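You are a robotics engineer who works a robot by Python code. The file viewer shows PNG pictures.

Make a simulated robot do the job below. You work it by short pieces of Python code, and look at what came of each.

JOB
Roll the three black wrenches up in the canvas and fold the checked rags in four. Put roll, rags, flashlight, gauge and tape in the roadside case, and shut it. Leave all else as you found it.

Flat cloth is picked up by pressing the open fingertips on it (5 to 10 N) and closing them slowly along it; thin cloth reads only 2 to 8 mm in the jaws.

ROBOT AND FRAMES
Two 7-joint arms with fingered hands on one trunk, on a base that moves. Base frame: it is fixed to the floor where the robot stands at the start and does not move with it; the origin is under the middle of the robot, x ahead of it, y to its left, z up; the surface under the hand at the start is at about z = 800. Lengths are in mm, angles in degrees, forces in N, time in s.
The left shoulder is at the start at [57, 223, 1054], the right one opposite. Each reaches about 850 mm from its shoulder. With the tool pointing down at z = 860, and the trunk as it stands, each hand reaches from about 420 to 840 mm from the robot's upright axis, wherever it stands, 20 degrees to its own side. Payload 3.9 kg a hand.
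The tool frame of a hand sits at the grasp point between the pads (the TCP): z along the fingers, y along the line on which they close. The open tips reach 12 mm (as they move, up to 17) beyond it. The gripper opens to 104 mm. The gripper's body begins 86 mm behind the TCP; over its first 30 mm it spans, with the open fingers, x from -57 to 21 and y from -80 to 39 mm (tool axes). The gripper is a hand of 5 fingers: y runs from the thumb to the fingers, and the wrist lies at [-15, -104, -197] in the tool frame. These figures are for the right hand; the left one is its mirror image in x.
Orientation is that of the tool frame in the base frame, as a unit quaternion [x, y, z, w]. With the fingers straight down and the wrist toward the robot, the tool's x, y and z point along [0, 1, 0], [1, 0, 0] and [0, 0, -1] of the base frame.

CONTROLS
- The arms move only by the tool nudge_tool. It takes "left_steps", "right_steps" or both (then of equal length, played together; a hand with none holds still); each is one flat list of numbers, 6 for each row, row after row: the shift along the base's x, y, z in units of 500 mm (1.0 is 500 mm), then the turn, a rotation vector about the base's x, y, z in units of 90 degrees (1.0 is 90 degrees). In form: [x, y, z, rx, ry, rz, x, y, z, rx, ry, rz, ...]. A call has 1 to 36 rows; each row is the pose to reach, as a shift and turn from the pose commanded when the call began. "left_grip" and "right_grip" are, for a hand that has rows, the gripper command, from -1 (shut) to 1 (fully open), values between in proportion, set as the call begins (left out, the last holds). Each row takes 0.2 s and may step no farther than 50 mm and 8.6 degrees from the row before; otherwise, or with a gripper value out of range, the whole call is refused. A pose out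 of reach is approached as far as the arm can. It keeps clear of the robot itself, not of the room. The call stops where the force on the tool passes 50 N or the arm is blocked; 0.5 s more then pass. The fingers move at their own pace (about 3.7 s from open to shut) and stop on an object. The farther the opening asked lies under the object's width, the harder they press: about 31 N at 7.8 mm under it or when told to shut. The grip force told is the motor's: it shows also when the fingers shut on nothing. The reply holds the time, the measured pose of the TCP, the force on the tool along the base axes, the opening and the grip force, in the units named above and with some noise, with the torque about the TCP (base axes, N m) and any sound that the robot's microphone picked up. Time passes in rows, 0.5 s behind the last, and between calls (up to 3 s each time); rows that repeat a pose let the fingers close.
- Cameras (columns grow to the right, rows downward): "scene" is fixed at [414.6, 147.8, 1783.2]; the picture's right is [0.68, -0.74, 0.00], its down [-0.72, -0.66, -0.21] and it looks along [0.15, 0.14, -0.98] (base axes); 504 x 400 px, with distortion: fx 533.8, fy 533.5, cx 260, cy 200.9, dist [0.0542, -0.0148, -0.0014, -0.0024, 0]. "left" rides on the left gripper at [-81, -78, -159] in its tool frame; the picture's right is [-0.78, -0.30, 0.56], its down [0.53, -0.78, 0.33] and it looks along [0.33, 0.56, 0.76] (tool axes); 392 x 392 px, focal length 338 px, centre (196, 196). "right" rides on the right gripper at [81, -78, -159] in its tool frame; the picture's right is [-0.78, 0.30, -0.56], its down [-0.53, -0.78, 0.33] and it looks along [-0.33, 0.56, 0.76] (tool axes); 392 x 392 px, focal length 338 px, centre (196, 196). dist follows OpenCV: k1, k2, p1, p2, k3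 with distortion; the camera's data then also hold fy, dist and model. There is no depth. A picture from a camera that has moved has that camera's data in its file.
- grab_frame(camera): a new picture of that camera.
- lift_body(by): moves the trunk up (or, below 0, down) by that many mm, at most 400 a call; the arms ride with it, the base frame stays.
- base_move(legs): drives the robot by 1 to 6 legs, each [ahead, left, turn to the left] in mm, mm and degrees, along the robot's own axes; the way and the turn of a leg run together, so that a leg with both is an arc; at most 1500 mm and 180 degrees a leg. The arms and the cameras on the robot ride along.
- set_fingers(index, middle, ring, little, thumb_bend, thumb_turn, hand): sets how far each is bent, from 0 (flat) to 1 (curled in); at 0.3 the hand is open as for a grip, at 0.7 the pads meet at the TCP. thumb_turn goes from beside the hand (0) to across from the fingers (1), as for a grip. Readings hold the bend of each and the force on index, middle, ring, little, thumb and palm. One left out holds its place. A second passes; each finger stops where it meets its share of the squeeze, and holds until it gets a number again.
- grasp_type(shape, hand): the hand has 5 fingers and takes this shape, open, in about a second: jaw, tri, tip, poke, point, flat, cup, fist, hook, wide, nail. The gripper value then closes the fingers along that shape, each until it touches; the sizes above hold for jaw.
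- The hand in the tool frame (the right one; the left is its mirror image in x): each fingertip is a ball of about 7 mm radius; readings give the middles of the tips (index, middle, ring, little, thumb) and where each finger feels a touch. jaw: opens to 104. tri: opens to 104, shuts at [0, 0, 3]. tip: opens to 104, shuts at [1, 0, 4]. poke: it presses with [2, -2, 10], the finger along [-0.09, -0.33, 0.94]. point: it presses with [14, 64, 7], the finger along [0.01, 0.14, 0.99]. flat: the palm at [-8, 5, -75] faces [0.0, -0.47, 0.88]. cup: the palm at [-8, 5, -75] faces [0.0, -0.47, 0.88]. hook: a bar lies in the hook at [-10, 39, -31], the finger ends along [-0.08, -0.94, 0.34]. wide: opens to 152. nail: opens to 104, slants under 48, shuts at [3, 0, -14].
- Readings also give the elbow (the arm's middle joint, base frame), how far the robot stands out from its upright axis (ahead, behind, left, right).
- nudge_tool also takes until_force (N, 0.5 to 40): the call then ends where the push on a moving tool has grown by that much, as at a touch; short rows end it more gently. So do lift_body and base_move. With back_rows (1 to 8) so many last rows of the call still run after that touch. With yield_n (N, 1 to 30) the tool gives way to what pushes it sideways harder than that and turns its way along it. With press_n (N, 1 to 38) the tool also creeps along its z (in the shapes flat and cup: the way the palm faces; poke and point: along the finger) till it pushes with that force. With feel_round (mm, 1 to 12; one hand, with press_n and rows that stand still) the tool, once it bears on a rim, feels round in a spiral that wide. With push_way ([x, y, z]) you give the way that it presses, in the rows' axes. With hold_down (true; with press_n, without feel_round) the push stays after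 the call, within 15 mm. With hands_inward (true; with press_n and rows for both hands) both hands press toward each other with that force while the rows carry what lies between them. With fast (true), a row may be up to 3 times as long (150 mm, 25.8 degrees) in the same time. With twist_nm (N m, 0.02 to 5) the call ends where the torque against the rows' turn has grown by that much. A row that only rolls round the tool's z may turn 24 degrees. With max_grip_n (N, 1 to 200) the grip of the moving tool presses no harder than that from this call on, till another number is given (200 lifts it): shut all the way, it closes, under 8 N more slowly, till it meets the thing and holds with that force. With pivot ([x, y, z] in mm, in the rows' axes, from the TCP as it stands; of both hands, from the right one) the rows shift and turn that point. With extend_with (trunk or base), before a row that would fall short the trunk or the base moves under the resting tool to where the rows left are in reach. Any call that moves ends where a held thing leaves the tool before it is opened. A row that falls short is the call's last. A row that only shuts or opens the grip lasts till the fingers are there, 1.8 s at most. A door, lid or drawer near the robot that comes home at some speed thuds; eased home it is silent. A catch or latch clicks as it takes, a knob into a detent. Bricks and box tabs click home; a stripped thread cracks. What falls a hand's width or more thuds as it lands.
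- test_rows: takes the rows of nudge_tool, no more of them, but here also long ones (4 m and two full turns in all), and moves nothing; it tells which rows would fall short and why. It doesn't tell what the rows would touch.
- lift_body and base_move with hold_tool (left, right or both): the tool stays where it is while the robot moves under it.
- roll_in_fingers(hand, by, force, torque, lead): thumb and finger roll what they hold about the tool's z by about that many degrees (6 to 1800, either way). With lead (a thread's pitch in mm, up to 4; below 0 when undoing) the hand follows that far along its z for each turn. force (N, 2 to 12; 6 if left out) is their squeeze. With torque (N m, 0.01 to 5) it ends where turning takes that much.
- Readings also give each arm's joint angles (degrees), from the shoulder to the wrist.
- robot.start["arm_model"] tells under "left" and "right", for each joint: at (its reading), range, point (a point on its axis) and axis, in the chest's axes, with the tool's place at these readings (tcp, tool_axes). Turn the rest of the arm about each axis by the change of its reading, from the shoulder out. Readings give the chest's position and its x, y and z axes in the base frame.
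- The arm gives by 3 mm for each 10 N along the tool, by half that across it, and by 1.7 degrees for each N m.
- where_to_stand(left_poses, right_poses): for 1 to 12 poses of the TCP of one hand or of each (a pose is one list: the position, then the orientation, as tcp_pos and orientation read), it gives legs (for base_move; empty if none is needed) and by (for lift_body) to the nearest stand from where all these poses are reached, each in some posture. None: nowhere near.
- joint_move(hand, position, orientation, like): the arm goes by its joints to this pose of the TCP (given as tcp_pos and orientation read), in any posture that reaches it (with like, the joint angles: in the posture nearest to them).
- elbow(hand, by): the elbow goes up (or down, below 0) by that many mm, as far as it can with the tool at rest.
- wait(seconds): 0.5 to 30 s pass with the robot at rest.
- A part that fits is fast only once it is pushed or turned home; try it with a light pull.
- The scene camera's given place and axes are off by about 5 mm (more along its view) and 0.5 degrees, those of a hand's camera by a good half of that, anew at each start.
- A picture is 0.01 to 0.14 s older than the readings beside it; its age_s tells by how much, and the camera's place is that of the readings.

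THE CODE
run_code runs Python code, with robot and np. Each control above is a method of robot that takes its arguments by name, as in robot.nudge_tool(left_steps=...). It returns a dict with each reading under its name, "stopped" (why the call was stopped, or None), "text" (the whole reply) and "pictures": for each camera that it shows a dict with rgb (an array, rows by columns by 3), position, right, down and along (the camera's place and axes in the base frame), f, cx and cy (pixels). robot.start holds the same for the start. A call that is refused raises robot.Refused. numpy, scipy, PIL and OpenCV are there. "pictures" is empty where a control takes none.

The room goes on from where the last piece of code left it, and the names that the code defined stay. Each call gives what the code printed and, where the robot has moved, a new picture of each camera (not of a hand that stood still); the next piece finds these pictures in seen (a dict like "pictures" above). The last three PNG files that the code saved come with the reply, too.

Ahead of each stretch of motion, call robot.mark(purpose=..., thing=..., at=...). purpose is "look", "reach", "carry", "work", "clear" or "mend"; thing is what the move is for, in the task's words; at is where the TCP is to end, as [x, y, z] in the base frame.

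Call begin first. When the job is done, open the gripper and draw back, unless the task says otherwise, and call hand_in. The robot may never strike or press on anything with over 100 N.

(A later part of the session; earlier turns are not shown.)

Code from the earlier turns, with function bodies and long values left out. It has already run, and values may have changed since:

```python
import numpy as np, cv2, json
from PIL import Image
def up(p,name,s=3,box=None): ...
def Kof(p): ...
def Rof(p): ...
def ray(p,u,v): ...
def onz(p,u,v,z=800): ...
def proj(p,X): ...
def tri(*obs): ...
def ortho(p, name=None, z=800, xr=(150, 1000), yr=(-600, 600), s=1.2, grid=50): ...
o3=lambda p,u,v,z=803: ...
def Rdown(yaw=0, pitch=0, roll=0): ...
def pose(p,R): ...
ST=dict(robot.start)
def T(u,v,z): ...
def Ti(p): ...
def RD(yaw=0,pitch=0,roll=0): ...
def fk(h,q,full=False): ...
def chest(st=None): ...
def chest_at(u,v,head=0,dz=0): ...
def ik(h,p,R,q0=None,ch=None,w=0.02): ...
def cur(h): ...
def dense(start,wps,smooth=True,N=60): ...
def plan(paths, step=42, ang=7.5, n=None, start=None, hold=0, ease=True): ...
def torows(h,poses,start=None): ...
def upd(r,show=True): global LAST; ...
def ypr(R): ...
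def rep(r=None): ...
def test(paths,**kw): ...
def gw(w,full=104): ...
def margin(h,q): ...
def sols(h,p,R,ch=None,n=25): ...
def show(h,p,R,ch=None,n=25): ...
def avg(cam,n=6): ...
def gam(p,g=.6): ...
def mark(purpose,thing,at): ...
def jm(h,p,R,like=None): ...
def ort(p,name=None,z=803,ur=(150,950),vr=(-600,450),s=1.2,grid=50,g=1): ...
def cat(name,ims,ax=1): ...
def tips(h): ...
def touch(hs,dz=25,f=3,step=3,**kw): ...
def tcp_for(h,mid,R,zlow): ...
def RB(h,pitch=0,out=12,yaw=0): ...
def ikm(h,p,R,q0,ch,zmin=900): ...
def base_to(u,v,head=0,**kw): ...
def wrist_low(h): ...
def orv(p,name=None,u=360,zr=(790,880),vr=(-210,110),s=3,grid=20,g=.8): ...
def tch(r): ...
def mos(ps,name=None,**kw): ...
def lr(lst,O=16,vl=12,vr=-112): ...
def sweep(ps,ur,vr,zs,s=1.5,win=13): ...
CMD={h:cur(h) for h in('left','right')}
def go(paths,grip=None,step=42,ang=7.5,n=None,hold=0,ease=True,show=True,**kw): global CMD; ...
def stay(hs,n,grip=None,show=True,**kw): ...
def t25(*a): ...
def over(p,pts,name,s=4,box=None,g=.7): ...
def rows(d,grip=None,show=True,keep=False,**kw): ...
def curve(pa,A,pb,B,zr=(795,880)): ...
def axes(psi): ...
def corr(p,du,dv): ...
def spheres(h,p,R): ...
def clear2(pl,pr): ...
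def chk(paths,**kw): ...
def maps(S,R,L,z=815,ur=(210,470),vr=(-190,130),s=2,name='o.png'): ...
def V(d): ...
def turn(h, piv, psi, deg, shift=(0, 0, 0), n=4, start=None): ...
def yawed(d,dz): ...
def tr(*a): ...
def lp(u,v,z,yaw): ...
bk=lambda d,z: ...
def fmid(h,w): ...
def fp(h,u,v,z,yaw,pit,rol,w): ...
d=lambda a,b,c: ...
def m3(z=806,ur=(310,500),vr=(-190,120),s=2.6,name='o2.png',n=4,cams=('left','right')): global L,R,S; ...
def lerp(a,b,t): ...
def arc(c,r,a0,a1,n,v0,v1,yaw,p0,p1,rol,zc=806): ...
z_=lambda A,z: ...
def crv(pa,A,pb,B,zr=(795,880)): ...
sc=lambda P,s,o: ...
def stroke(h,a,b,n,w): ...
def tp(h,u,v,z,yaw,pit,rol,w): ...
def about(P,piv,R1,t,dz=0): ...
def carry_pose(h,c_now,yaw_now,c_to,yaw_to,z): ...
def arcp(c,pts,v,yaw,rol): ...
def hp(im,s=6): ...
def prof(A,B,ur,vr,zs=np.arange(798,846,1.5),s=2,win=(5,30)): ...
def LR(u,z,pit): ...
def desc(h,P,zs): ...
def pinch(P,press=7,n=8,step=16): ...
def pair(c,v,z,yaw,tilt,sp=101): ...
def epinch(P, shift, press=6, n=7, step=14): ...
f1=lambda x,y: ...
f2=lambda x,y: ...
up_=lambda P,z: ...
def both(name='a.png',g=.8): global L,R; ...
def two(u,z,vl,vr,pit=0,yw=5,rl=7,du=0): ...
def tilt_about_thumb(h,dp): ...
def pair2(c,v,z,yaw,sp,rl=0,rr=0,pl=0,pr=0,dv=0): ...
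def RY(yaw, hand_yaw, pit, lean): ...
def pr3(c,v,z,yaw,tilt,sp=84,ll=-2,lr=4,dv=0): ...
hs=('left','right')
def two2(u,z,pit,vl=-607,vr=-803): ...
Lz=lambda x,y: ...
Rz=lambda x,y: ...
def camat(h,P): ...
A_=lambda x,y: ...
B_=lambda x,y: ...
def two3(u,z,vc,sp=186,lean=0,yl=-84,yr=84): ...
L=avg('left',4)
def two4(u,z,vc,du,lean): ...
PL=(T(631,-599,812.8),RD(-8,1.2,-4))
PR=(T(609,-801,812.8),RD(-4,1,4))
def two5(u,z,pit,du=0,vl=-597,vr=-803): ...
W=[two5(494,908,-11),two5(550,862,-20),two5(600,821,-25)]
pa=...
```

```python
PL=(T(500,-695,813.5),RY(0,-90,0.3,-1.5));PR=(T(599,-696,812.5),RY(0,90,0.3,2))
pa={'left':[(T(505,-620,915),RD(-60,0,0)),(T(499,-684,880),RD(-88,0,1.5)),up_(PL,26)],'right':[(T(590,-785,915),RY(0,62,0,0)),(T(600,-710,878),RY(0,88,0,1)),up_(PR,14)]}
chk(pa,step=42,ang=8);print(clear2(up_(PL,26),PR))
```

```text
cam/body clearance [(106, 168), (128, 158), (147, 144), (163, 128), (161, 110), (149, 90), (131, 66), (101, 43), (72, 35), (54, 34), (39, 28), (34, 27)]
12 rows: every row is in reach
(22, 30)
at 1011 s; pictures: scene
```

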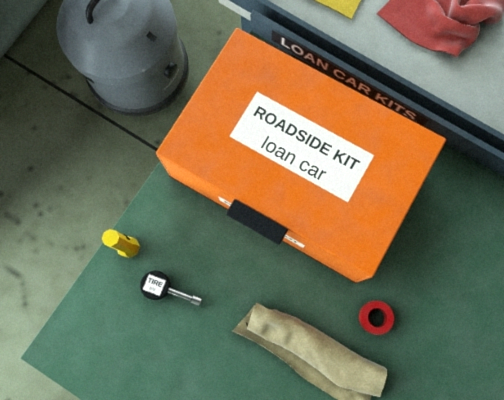

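```python
mark('reach','grey checked rag',PR[0])
r=go(pa,grip={'left':gw(46),'right':gw(42)},step=42,ang=8,show=False)
r=pinch({'right':PR},press=8)
print(ST['right_fingertips'])
mark('work','grey checked rag',PR[0]+[0,0,48])
r=go({'right':[(cur('right')[0]+V([-3,0,50]),cur('right')[1])]},step=16)
both()
up(gam(L,.7),'l.png',5,(130,120,310,340))
ort(L,'o2.png',z=805,ur=(450,570),vr=(-830,-610),s=4.5,grid=20,g=.7);
```

```text
right [[592.9, -668.0, 810.1], [609.7, -667.7, 809.7], [598.7, -725.0, 809.1]]
t 1019.7 stopped: None
  L uvz [ 499.9 -695.   840.7] ypr [-89.7   0.3   1.2] F [-1.5, -0.1, 0.4] w 46.2 g 0.1 ff [0.0, 0.1, 0.0, 0.0, 0.0, 0.1]
  R uvz [ 598.9 -695.2  813.2] ypr [89.8  0.5  1.9] F [0.2, 0.6, 7.9] w 0.0 g 31.1 ff [0.0, 0.0, 0.1, 0.0, 0.0, 0.0]
   ["right joints allow a turn about the tool's z of: [80.0, -10.0]", 'stops so far: 1']
[[5.5, 3.8, 5.7], [-14.1, 4.3, 4.1], [-27.7, -0.4, -0.1], [-42.0, 1.0, -11.7], [-0.9, -10.3, 2.6]]
t 1021.1 stopped: None
  L uvz [ 500.2 -694.9  840.1] ypr [-89.7   0.3   1.2] F [-1.7, 0.2, 0.5] w 46.2 g 0.0 ff [0.1, 0.0, 0.0, 0.0, 0.1, 0.0]
  R uvz [ 595.9 -695.8  859.1] ypr [89.8  0.4  2. ] F [0.2, 0.1, 0.3] w 0.0 g 30.7 ff [0.0, 0.1, 0.0, 0.0, 0.0, 0.1]
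   ["right joints allow a turn about the tool's z of: [100.0, -10.0]", 'stops so far: 1']
at 1021 s; pictures: scene, right, left, a.png, l.png, o2.png
```

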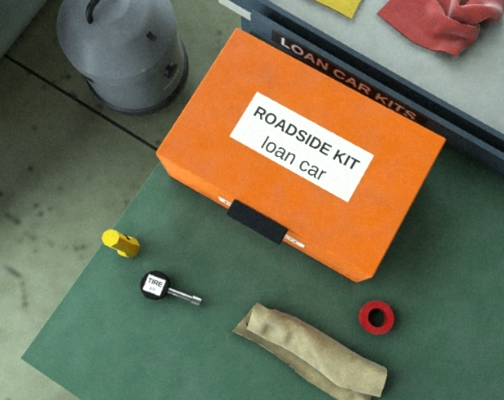

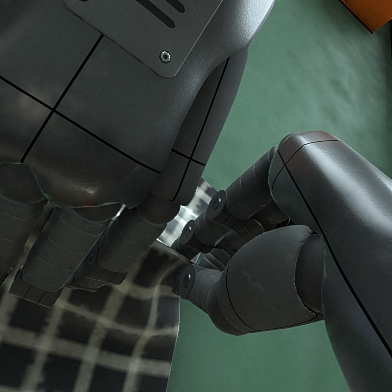

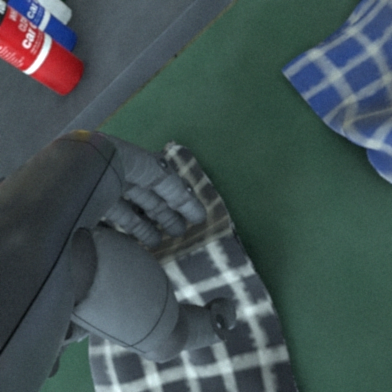

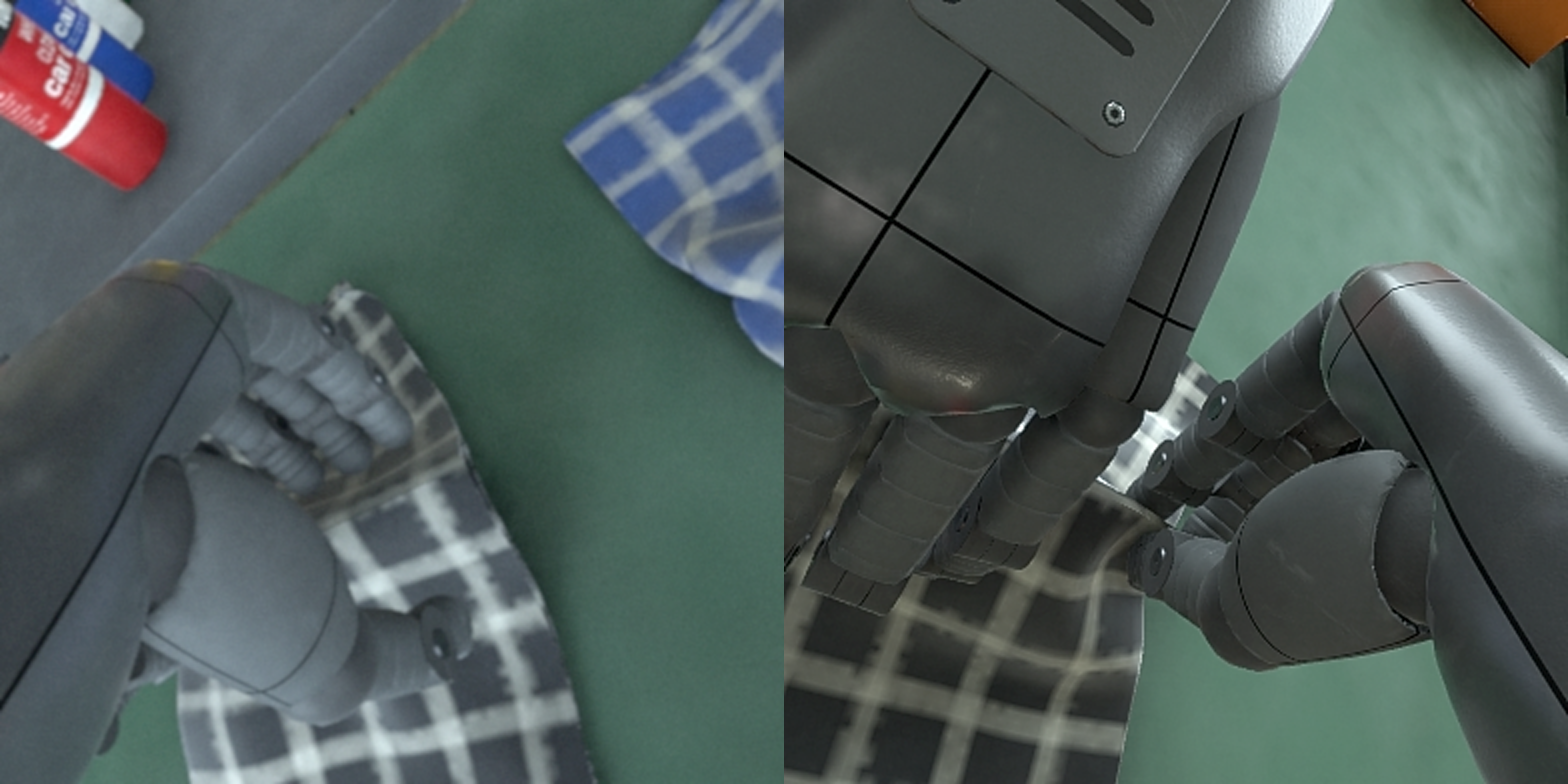

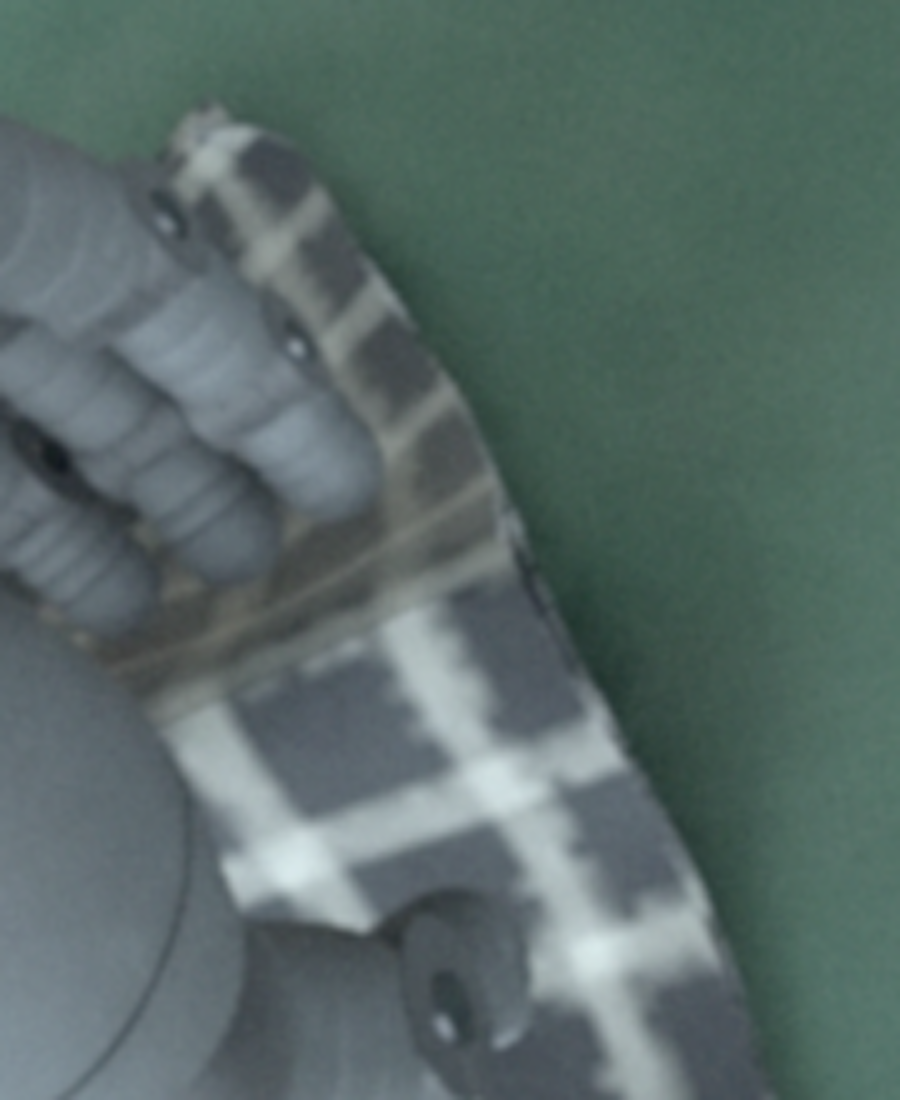

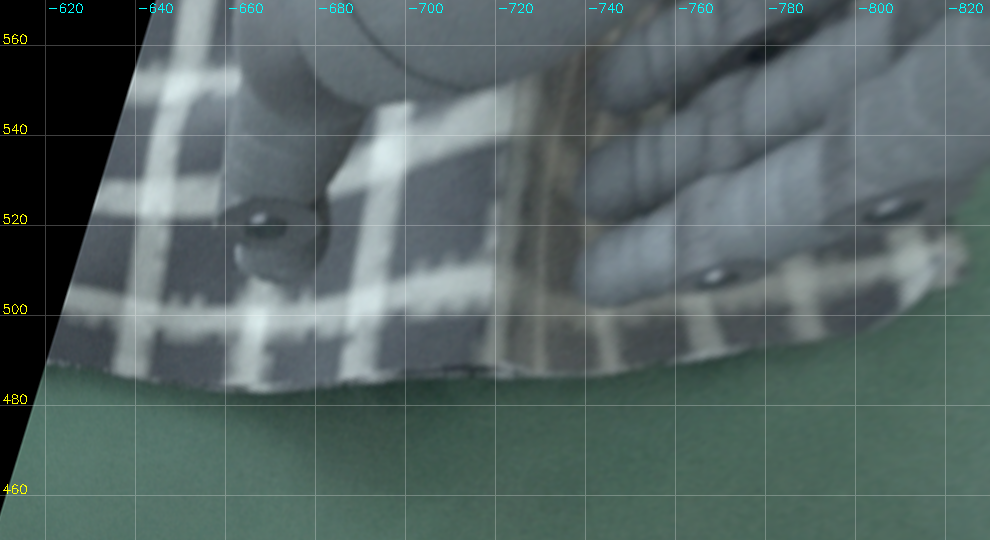

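```python
both('a.png')
print(Ti(cur('left')[0]),Ti(cur('right')[0]))
```

```text
[ 500.2 -694.9  840.1] [ 595.9 -695.8  859.1]
at 1021 s; pictures: a.png
```

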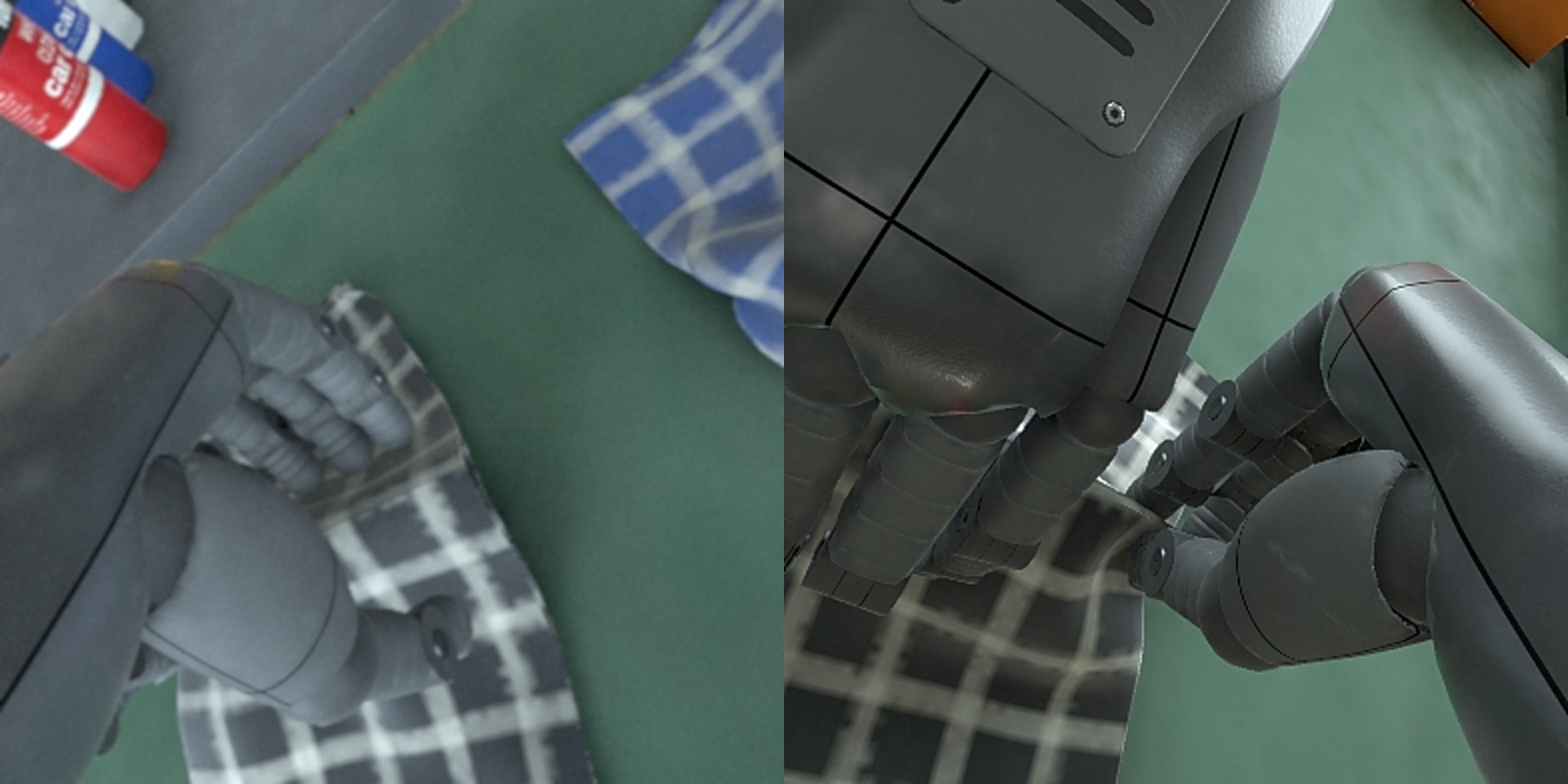

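```python
print(tips('left').round(1)); print(tips('right').round(1))
PL=(T(511,-700,813.5),RY(0,-90,0.3,-1.5))
print(clear2(PL,cur('right')))
Image.fromarray(ort(L,None,z=806,ur=(420,640),vr=(-860,-540),s=3,grid=20,g=.75)).save('o.png')
```

```text
[[ 493.5 -724.4  836.5]
 [ 511.8 -725.   835.9]
 [ 529.2 -725.7  841. ]
 [ 543.3 -727.3  853. ]
 [ 500.  -664.   836.7]]
[[ 588.5 -692.   853.8]
 [ 609.9 -691.5  854.5]
 [ 623.6 -696.3  858.2]
 [ 638.3 -695.   869.3]
 [ 596.7 -706.   856.4]]
(69, 19)
at 1021 s; pictures: o.png
```

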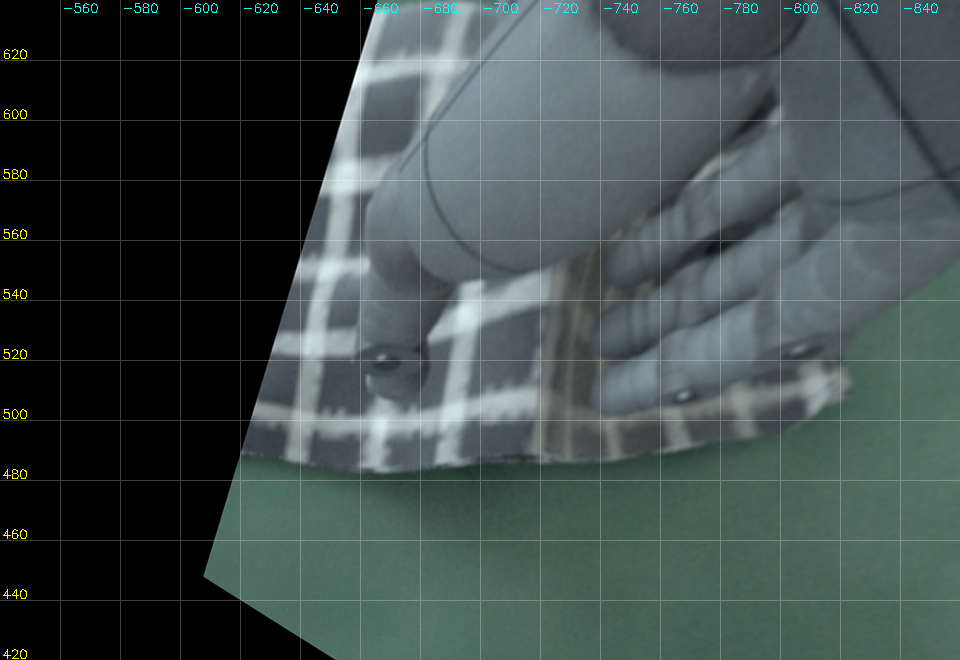

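```python
PL=(T(512,-699,813.5),RY(0,-90,0.3,-1.5))
mark('reach','grey checked rag',PL[0])
r=pinch({'left':PL},press=5,n=8)
print(np.array(ST['left_fingertips']).round(1).tolist())
CMD['left']=cur('left')
pl,pr=pr3(552,-697,866,0,0.3,sp=86,ll=-2,lr=4)
mark('work','grey checked rag',pl[0])
chk({'left':[pl],'right':[pr]},step=16)
r=go({'left':[pl],'right':[pr]},step=16)
both('a.png')
```

```text
left [[506.5, -728.5, 810.7], [523.6, -729.5, 810.2], [512.6, -669.0, 809.4]]
t 1026.7 stopped: None
  L uvz [ 512.7 -698.7  815.9] ypr [-90.2   0.5   1.9] F [0.0, 0.6, 5.0] w 0.0 g 31.1 ff [0.0, 0.0, 0.1, 0.0, 0.1, 0.0]
  R uvz [ 595.4 -695.3  858.8] ypr [89.9  0.4  2. ] F [-1.3, 0.3, -0.2] w 0.0 g 31.0 ff [0.1, 0.0, 0.0, 0.0, 0.0, 0.0]
   ["left joints allow a turn about the tool's z of: [40.0, -180.0]", 'stops so far: 1']
[[-5.5, 4.2, 4.3], [6.0, 6.3, 5.6], [27.8, 0.8, 1.5], [41.7, 1.9, -11.5], [3.0, -9.5, 2.7]]
cam/body clearance [(64, 17), (57, 16), (51, 16), (45, 17), (43, 17)]
5 rows: every row is in reach
t 1028.2 stopped: None
  L uvz [ 508.6 -697.6  862.8] ypr [-90.3   0.5   1.5] F [1.0, -0.5, -1.9] w 0.0 g 31.2 ff [0.0, 0.0, 0.0, 0.1, 0.1, 0.1]
  R uvz [ 595.2 -696.9  867.4] ypr [90.1 -0.3  3.9] F [-2.4, 0.8, 2.1] w 0.0 g 31.1 ff [0.0, 0.1, 0.1, 0.1, 0.0, 0.1]
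   ["left joints allow a turn about the tool's z of: [70.0, -160.0]", "right joints allow a turn about the tool's z of: [100.0, 0.0]", 'stops so far: 1']
at 1028 s; pictures: scene, right, left, a.png
```

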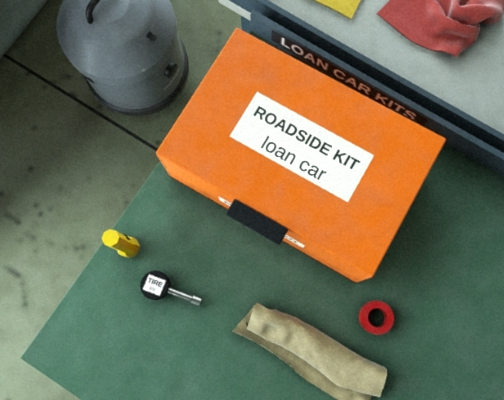

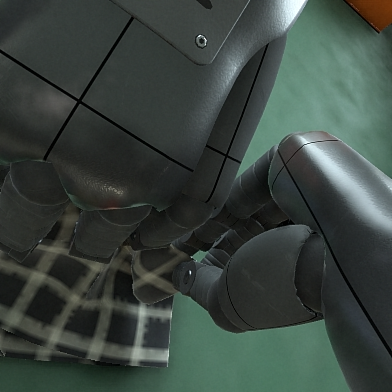

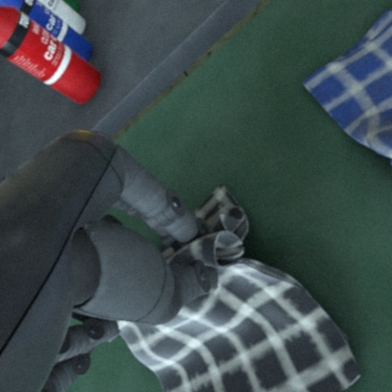

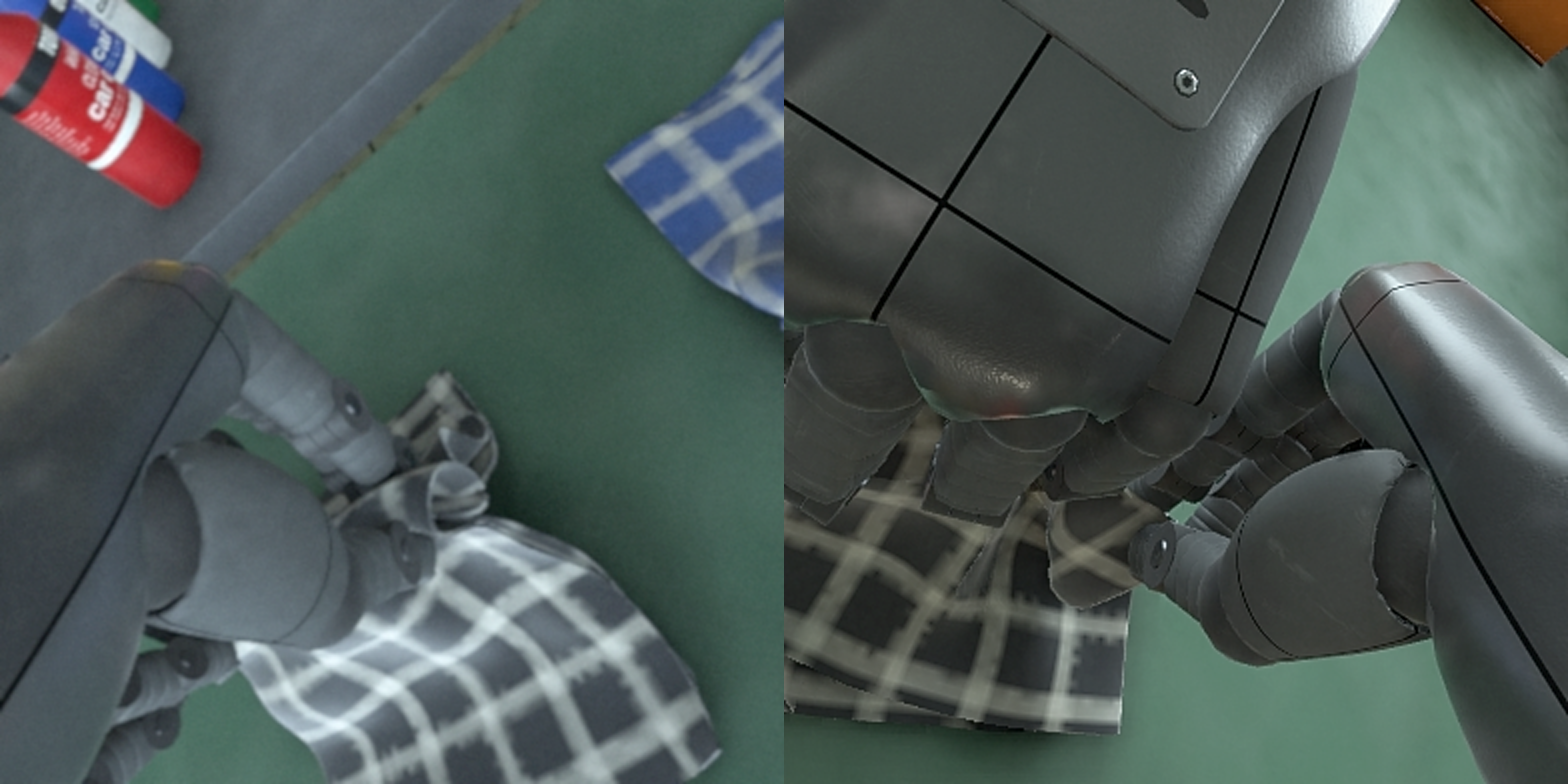

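```python
up(gam(L,.8),'z.png',5,(150,160,330,330))
pl,pr=pr3(552,-697,945,0,5,sp=86,ll=-3,lr=6)
pl=up_(pl,-8)
mark('work','grey checked rag',pl[0])
chk({'left':[pl],'right':[pr]},step=18)
r=go({'left':[pl],'right':[pr]},step=18)
print(np.array(ST['left_fingertips'])[4].round(1).tolist(),np.array(ST['right_fingertips'])[4].round(1).tolist())
both('a.png')
```

```text
cam/body clearance [(46, 17), (47, 19), (48, 20), (49, 21), (50, 22), (50, 23)]
6 rows: every row is in reach
t 1029.9 stopped: None
  L uvz [ 508.8 -696.1  937.7] ypr [-89.8   4.5   3. ] F [1.0, -0.7, -1.0] w 0.0 g 31.4 ff [0.0, 0.0, 0.1, 0.0, 0.0, 0.0]
  R uvz [ 595.9 -696.1  944.7] ypr [90.  -5.3  6.1] F [-2.4, 1.1, 1.2] w 0.0 g 30.8 ff [0.0, 0.0, 0.0, 0.1, 0.0, 0.0]
   ["left joints allow a turn about the tool's z of: [70.0, -150.0]", "right joints allow a turn about the tool's z of: [100.0, 0.0]", 'stops so far: 1']
[2.7, -9.3, 2.8] [-0.8, -8.2, 2.3]
at 1032 s; pictures: scene, right, left, z.png, a.png
```

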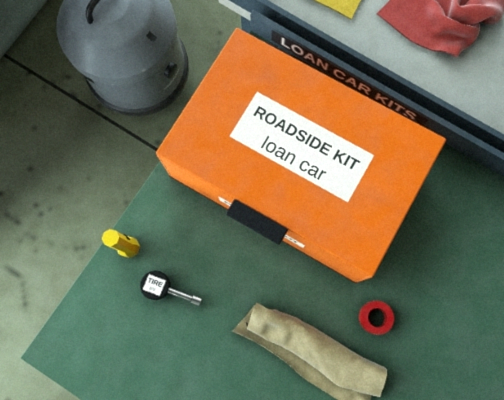

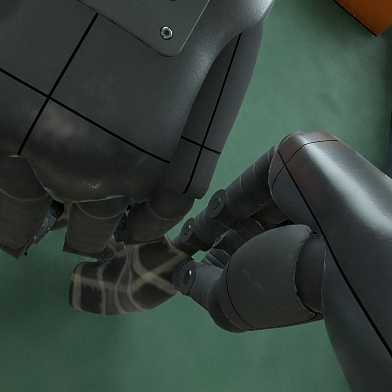

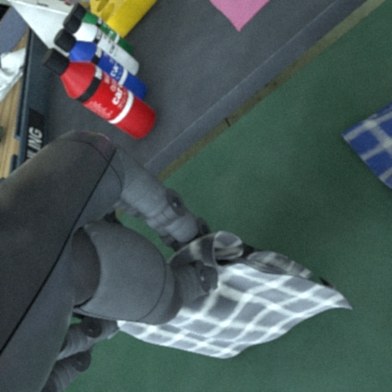

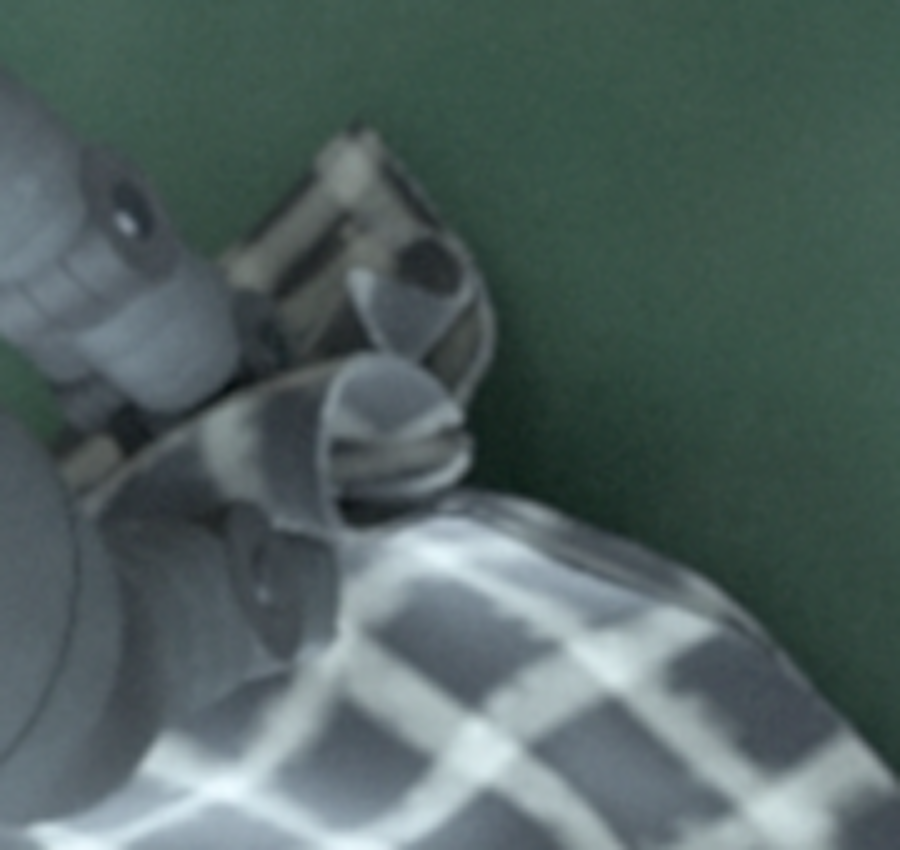

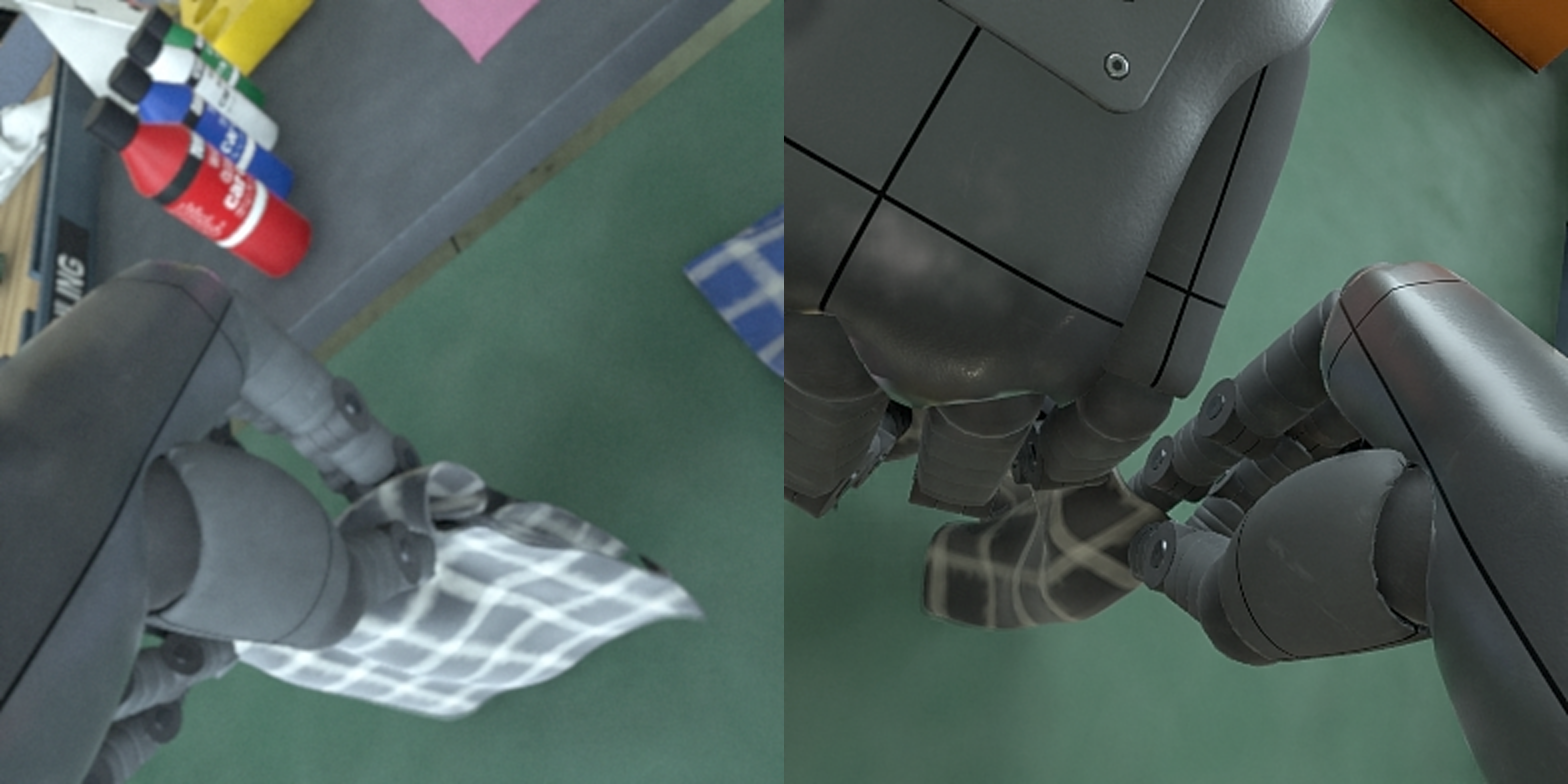

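```python
W=[pr3(552,-685,930,0,9,sp=86,ll=-3,lr=6),pr3(552,-650,895,0,15,sp=86,ll=-3,lr=6),pr3(552,-600,850,0,22,sp=87,ll=-3,lr=6),pr3(552,-548,823,0,25,sp=87,ll=-3,lr=6)]
dz=[-7,-5,-2,0]
paths={'left':[up_(w[0],d) for w,d in zip(W,dz)],'right':[w[1] for w in W]}
chk(paths,step=22)
mark('work','grey checked rag',paths['left'][-1][0])
r=go(paths,step=22)
print(tips('left').round(1)[[0,1,4]],tips('right').round(1)[[0,1,4]])
both('a.png')
```

```text
cam/body clearance [(50, 23), (50, 22), (50, 22), (50, 22), (49, 22), (49, 22), (48, 22), (48, 22), (47, 22), (47, 22)]
10 rows: right hand would fall short: row 2, 3, 4, 5, 6, 7, 8, 9, 10 (row 2: joint 4 at its end (1 is at the shoulder); short by 11.0 mm and 2.0 degrees; no clear posture reaches the last pose from here; it does with the base 100.0 mm ahead and 0.0 to the left and the trunk moved by -150.0; with extend_with the robot looks for a place from which the rows are in reach)
t 1033.0 stopped: None
  L uvz [ 509.2 -674.2  912.6] ypr [-90.1  11.5   3.1] F [0.9, -2.2, 0.6] w 0.0 g 31.2 ff [0.0, 0.0, 0.0, 0.0, 0.0, 0.0]
  R uvz [ 592.9 -680.6  925.2] ypr [90.1 -9.3  5.8] F [-2.9, 0.9, 0.0] w 0.0 g 31.4 ff [0.1, 0.1, 0.0, 0.1, 0.0, 0.1]
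   ['right hand out of reach, approached as far as the arm can: row 2 (row 2: joint 4 at its end (1 is at the shoulder); short by 11.0 mm and 2.0 degrees)', "left joints allow a turn about the tool's z of: [90.0, -150.0]", "right joints allow a turn about the tool's z of: [0.0, 0.0]", 'stops so far: 1']
[[ 503.6 -679.   908.6]
 [ 516.8 -682.4  908.5]
 [ 512.1 -665.6  908.2]] [[ 585.4 -675.8  920.3]
 [ 606.  -678.2  920.4]
 [ 592.3 -688.6  924. ]]
at 1034 s; pictures: scene, right, left, a.png
```

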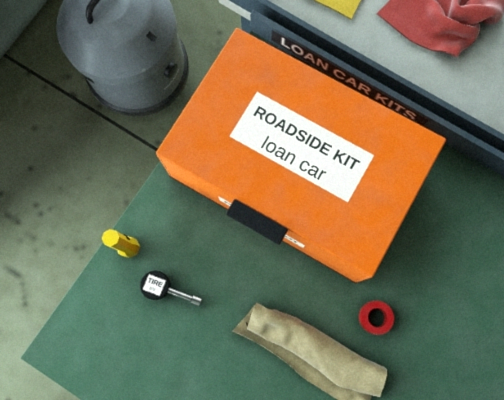

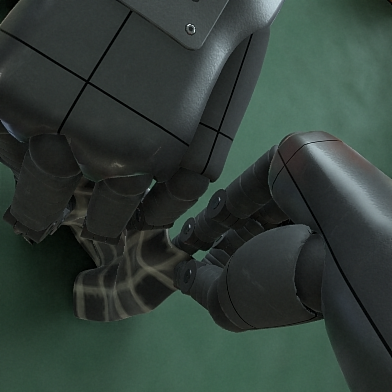

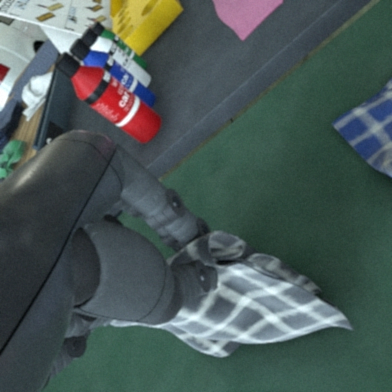

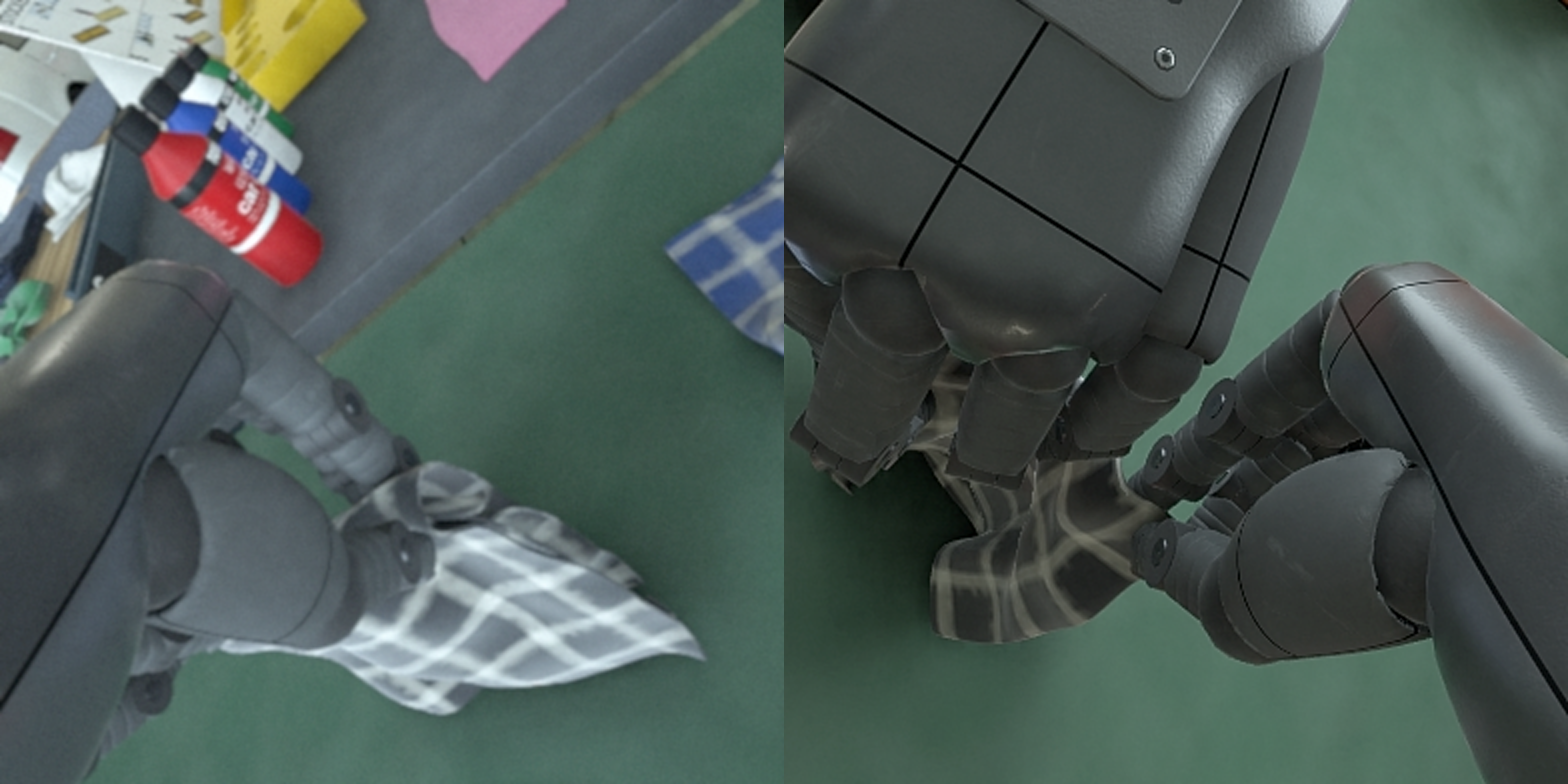

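```python
def ok(paths,show=True,**kw):
    pl=plan(paths,**kw);n=len(list(pl.values())[0])
    g=lambda h,i: pl[h][i] if h in pl else cur(h)
    cl=[clear2(g('left',i),g('right',i)) for i in range(n)]
    r=robot.test_rows(**{h+'_steps':torows(h,pl[h][:36]) for h in pl})
    t=r['text'].split('\n')[0]
    good='every row is in reach' in t and min(min(c) for c in cl)>=8
    if show or not good: print('min clear',np.min(cl,0),n,'rows:',t)
    return good
pl,pr=pr3(514,-680,975,0,5,sp=86,ll=-3,lr=6);pl=up_(pl,-8)
paths={'left':[pl],'right':[pr]}
if ok(paths,step=22):
    mark('carry','grey checked rag',T(550,-452,970))
    r=go(paths,step=22)
    r=base_to(-38,-508,0,hold_tool='both')
    print(r['text'].split('\n')[0])
both('a.png')
```

```text
min clear [50 23] 5 rows: every row is in reach
t 1035.0 stopped: None
  L uvz [ 470.9 -680.2  965.8] ypr [-90.    4.8   2.7] F [0.1, -0.6, -0.5] w 0.0 g 31.1 ff [0.0, 0.1, 0.0, 0.0, 0.1, 0.0]
  R uvz [ 556.1 -682.   974.9] ypr [89.7 -5.1  6. ] F [-1.5, 1.1, 1.0] w 0.0 g 31.1 ff [0.1, 0.0, 0.0, 0.0, 0.1, 0.0]
   ["left joints allow a turn about the tool's z of: [80.0, -190.0]", "right joints allow a turn about the tool's z of: [100.0, -10.0]", 'stops so far: 1']
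t 1039.3 stopped: None
  L uvz [ 471.  -680.5  965.5] ypr [-89.7   5.    2.8] F [0.0, -0.8, -0.5] w 0.0 g 31.2 ff [0.0, 0.0, 0.1, 0.0, 0.1, 0.0]
  R uvz [ 555.5 -682.5  974.9] ypr [90.  -4.9  6. ] F [-1.4, 1.3, 1.1] w 0.0 g 30.8 ff [0.1, 0.0, 0.0, 0.0, 0.0, 0.0]
   ['stops so far: 1']
base [ -38.1 -505.7] -0.2
time: 1039.3
at 1040 s; pictures: scene, right, left, a.png
```

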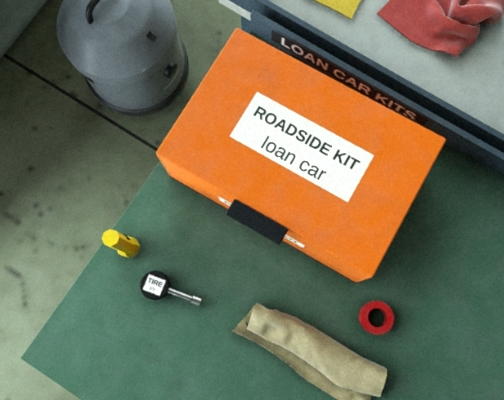

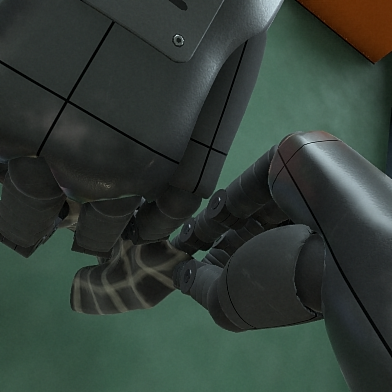

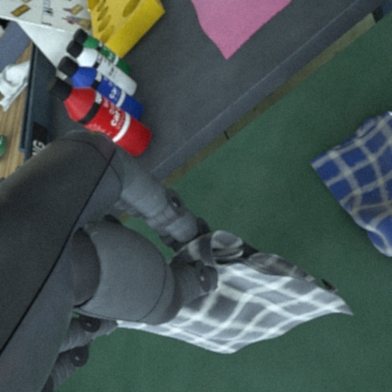

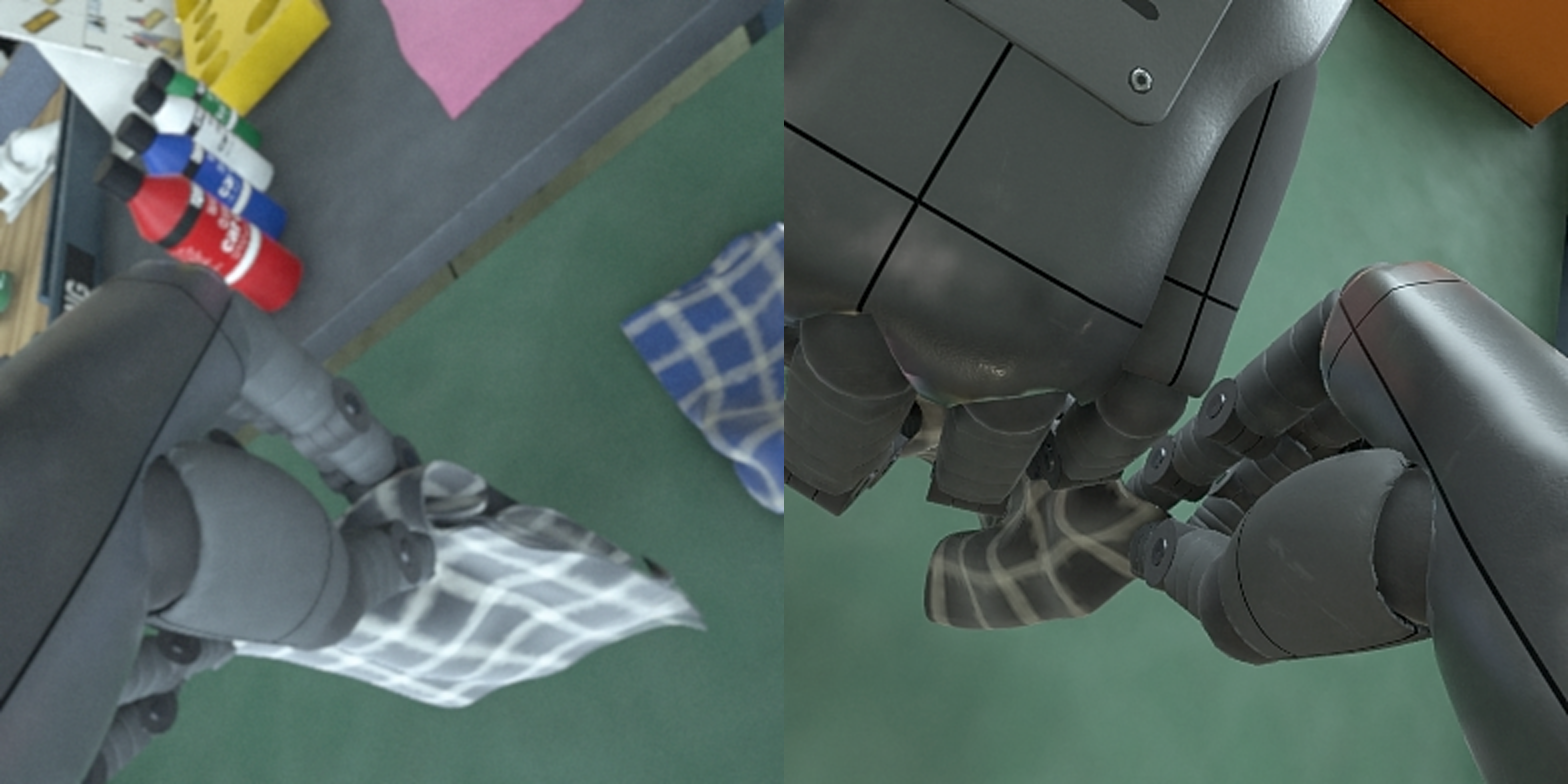

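```python
r=base_to(0,-296,0)
W=[pr3(554,-455,945,0,7,sp=86,ll=-3,lr=6),pr3(554,-440,926,0,10,sp=86,ll=-3,lr=6),pr3(554,-405,893,0,15,sp=86,ll=-3,lr=6),pr3(554,-355,850,0,22,sp=87,ll=-3,lr=6),pr3(554,-303,823,0,25,sp=87,ll=-3,lr=6)]
dz=[-8,-7,-5,-2,0]
paths={'left':[up_(w[0],d) for w,d in zip(W,dz)],'right':[w[1] for w in W]}
print(ok(paths,step=22))
both('a.png')
Image.fromarray(ort(L,None,z=806,ur=(280,660),vr=(-720,-300),s=2,grid=20,g=.75)).save('o.png')
```

```text
t 1042.5 stopped: None
  L uvz [ 510.3 -468.4  965.5] ypr [-89.7   5.1   2.8] F [-0.5, -0.5, -0.6] w 0.0 g 31.3 ff [0.0, 0.0, 0.0, 0.0, 0.1, 0.0]
  R uvz [ 594.6 -470.   975.1] ypr [90.  -5.   6.1] F [-0.8, 1.0, 1.1] w 0.0 g 30.9 ff [0.1, 0.0, 0.0, 0.0, 0.0, 0.0]
   ['stops so far: 1']
base [   4.8 -305.3] -0.1
min clear [47 22] 12 rows: every row is in reach
True
at 1044 s; pictures: scene, right, left, a.png, o.png
```

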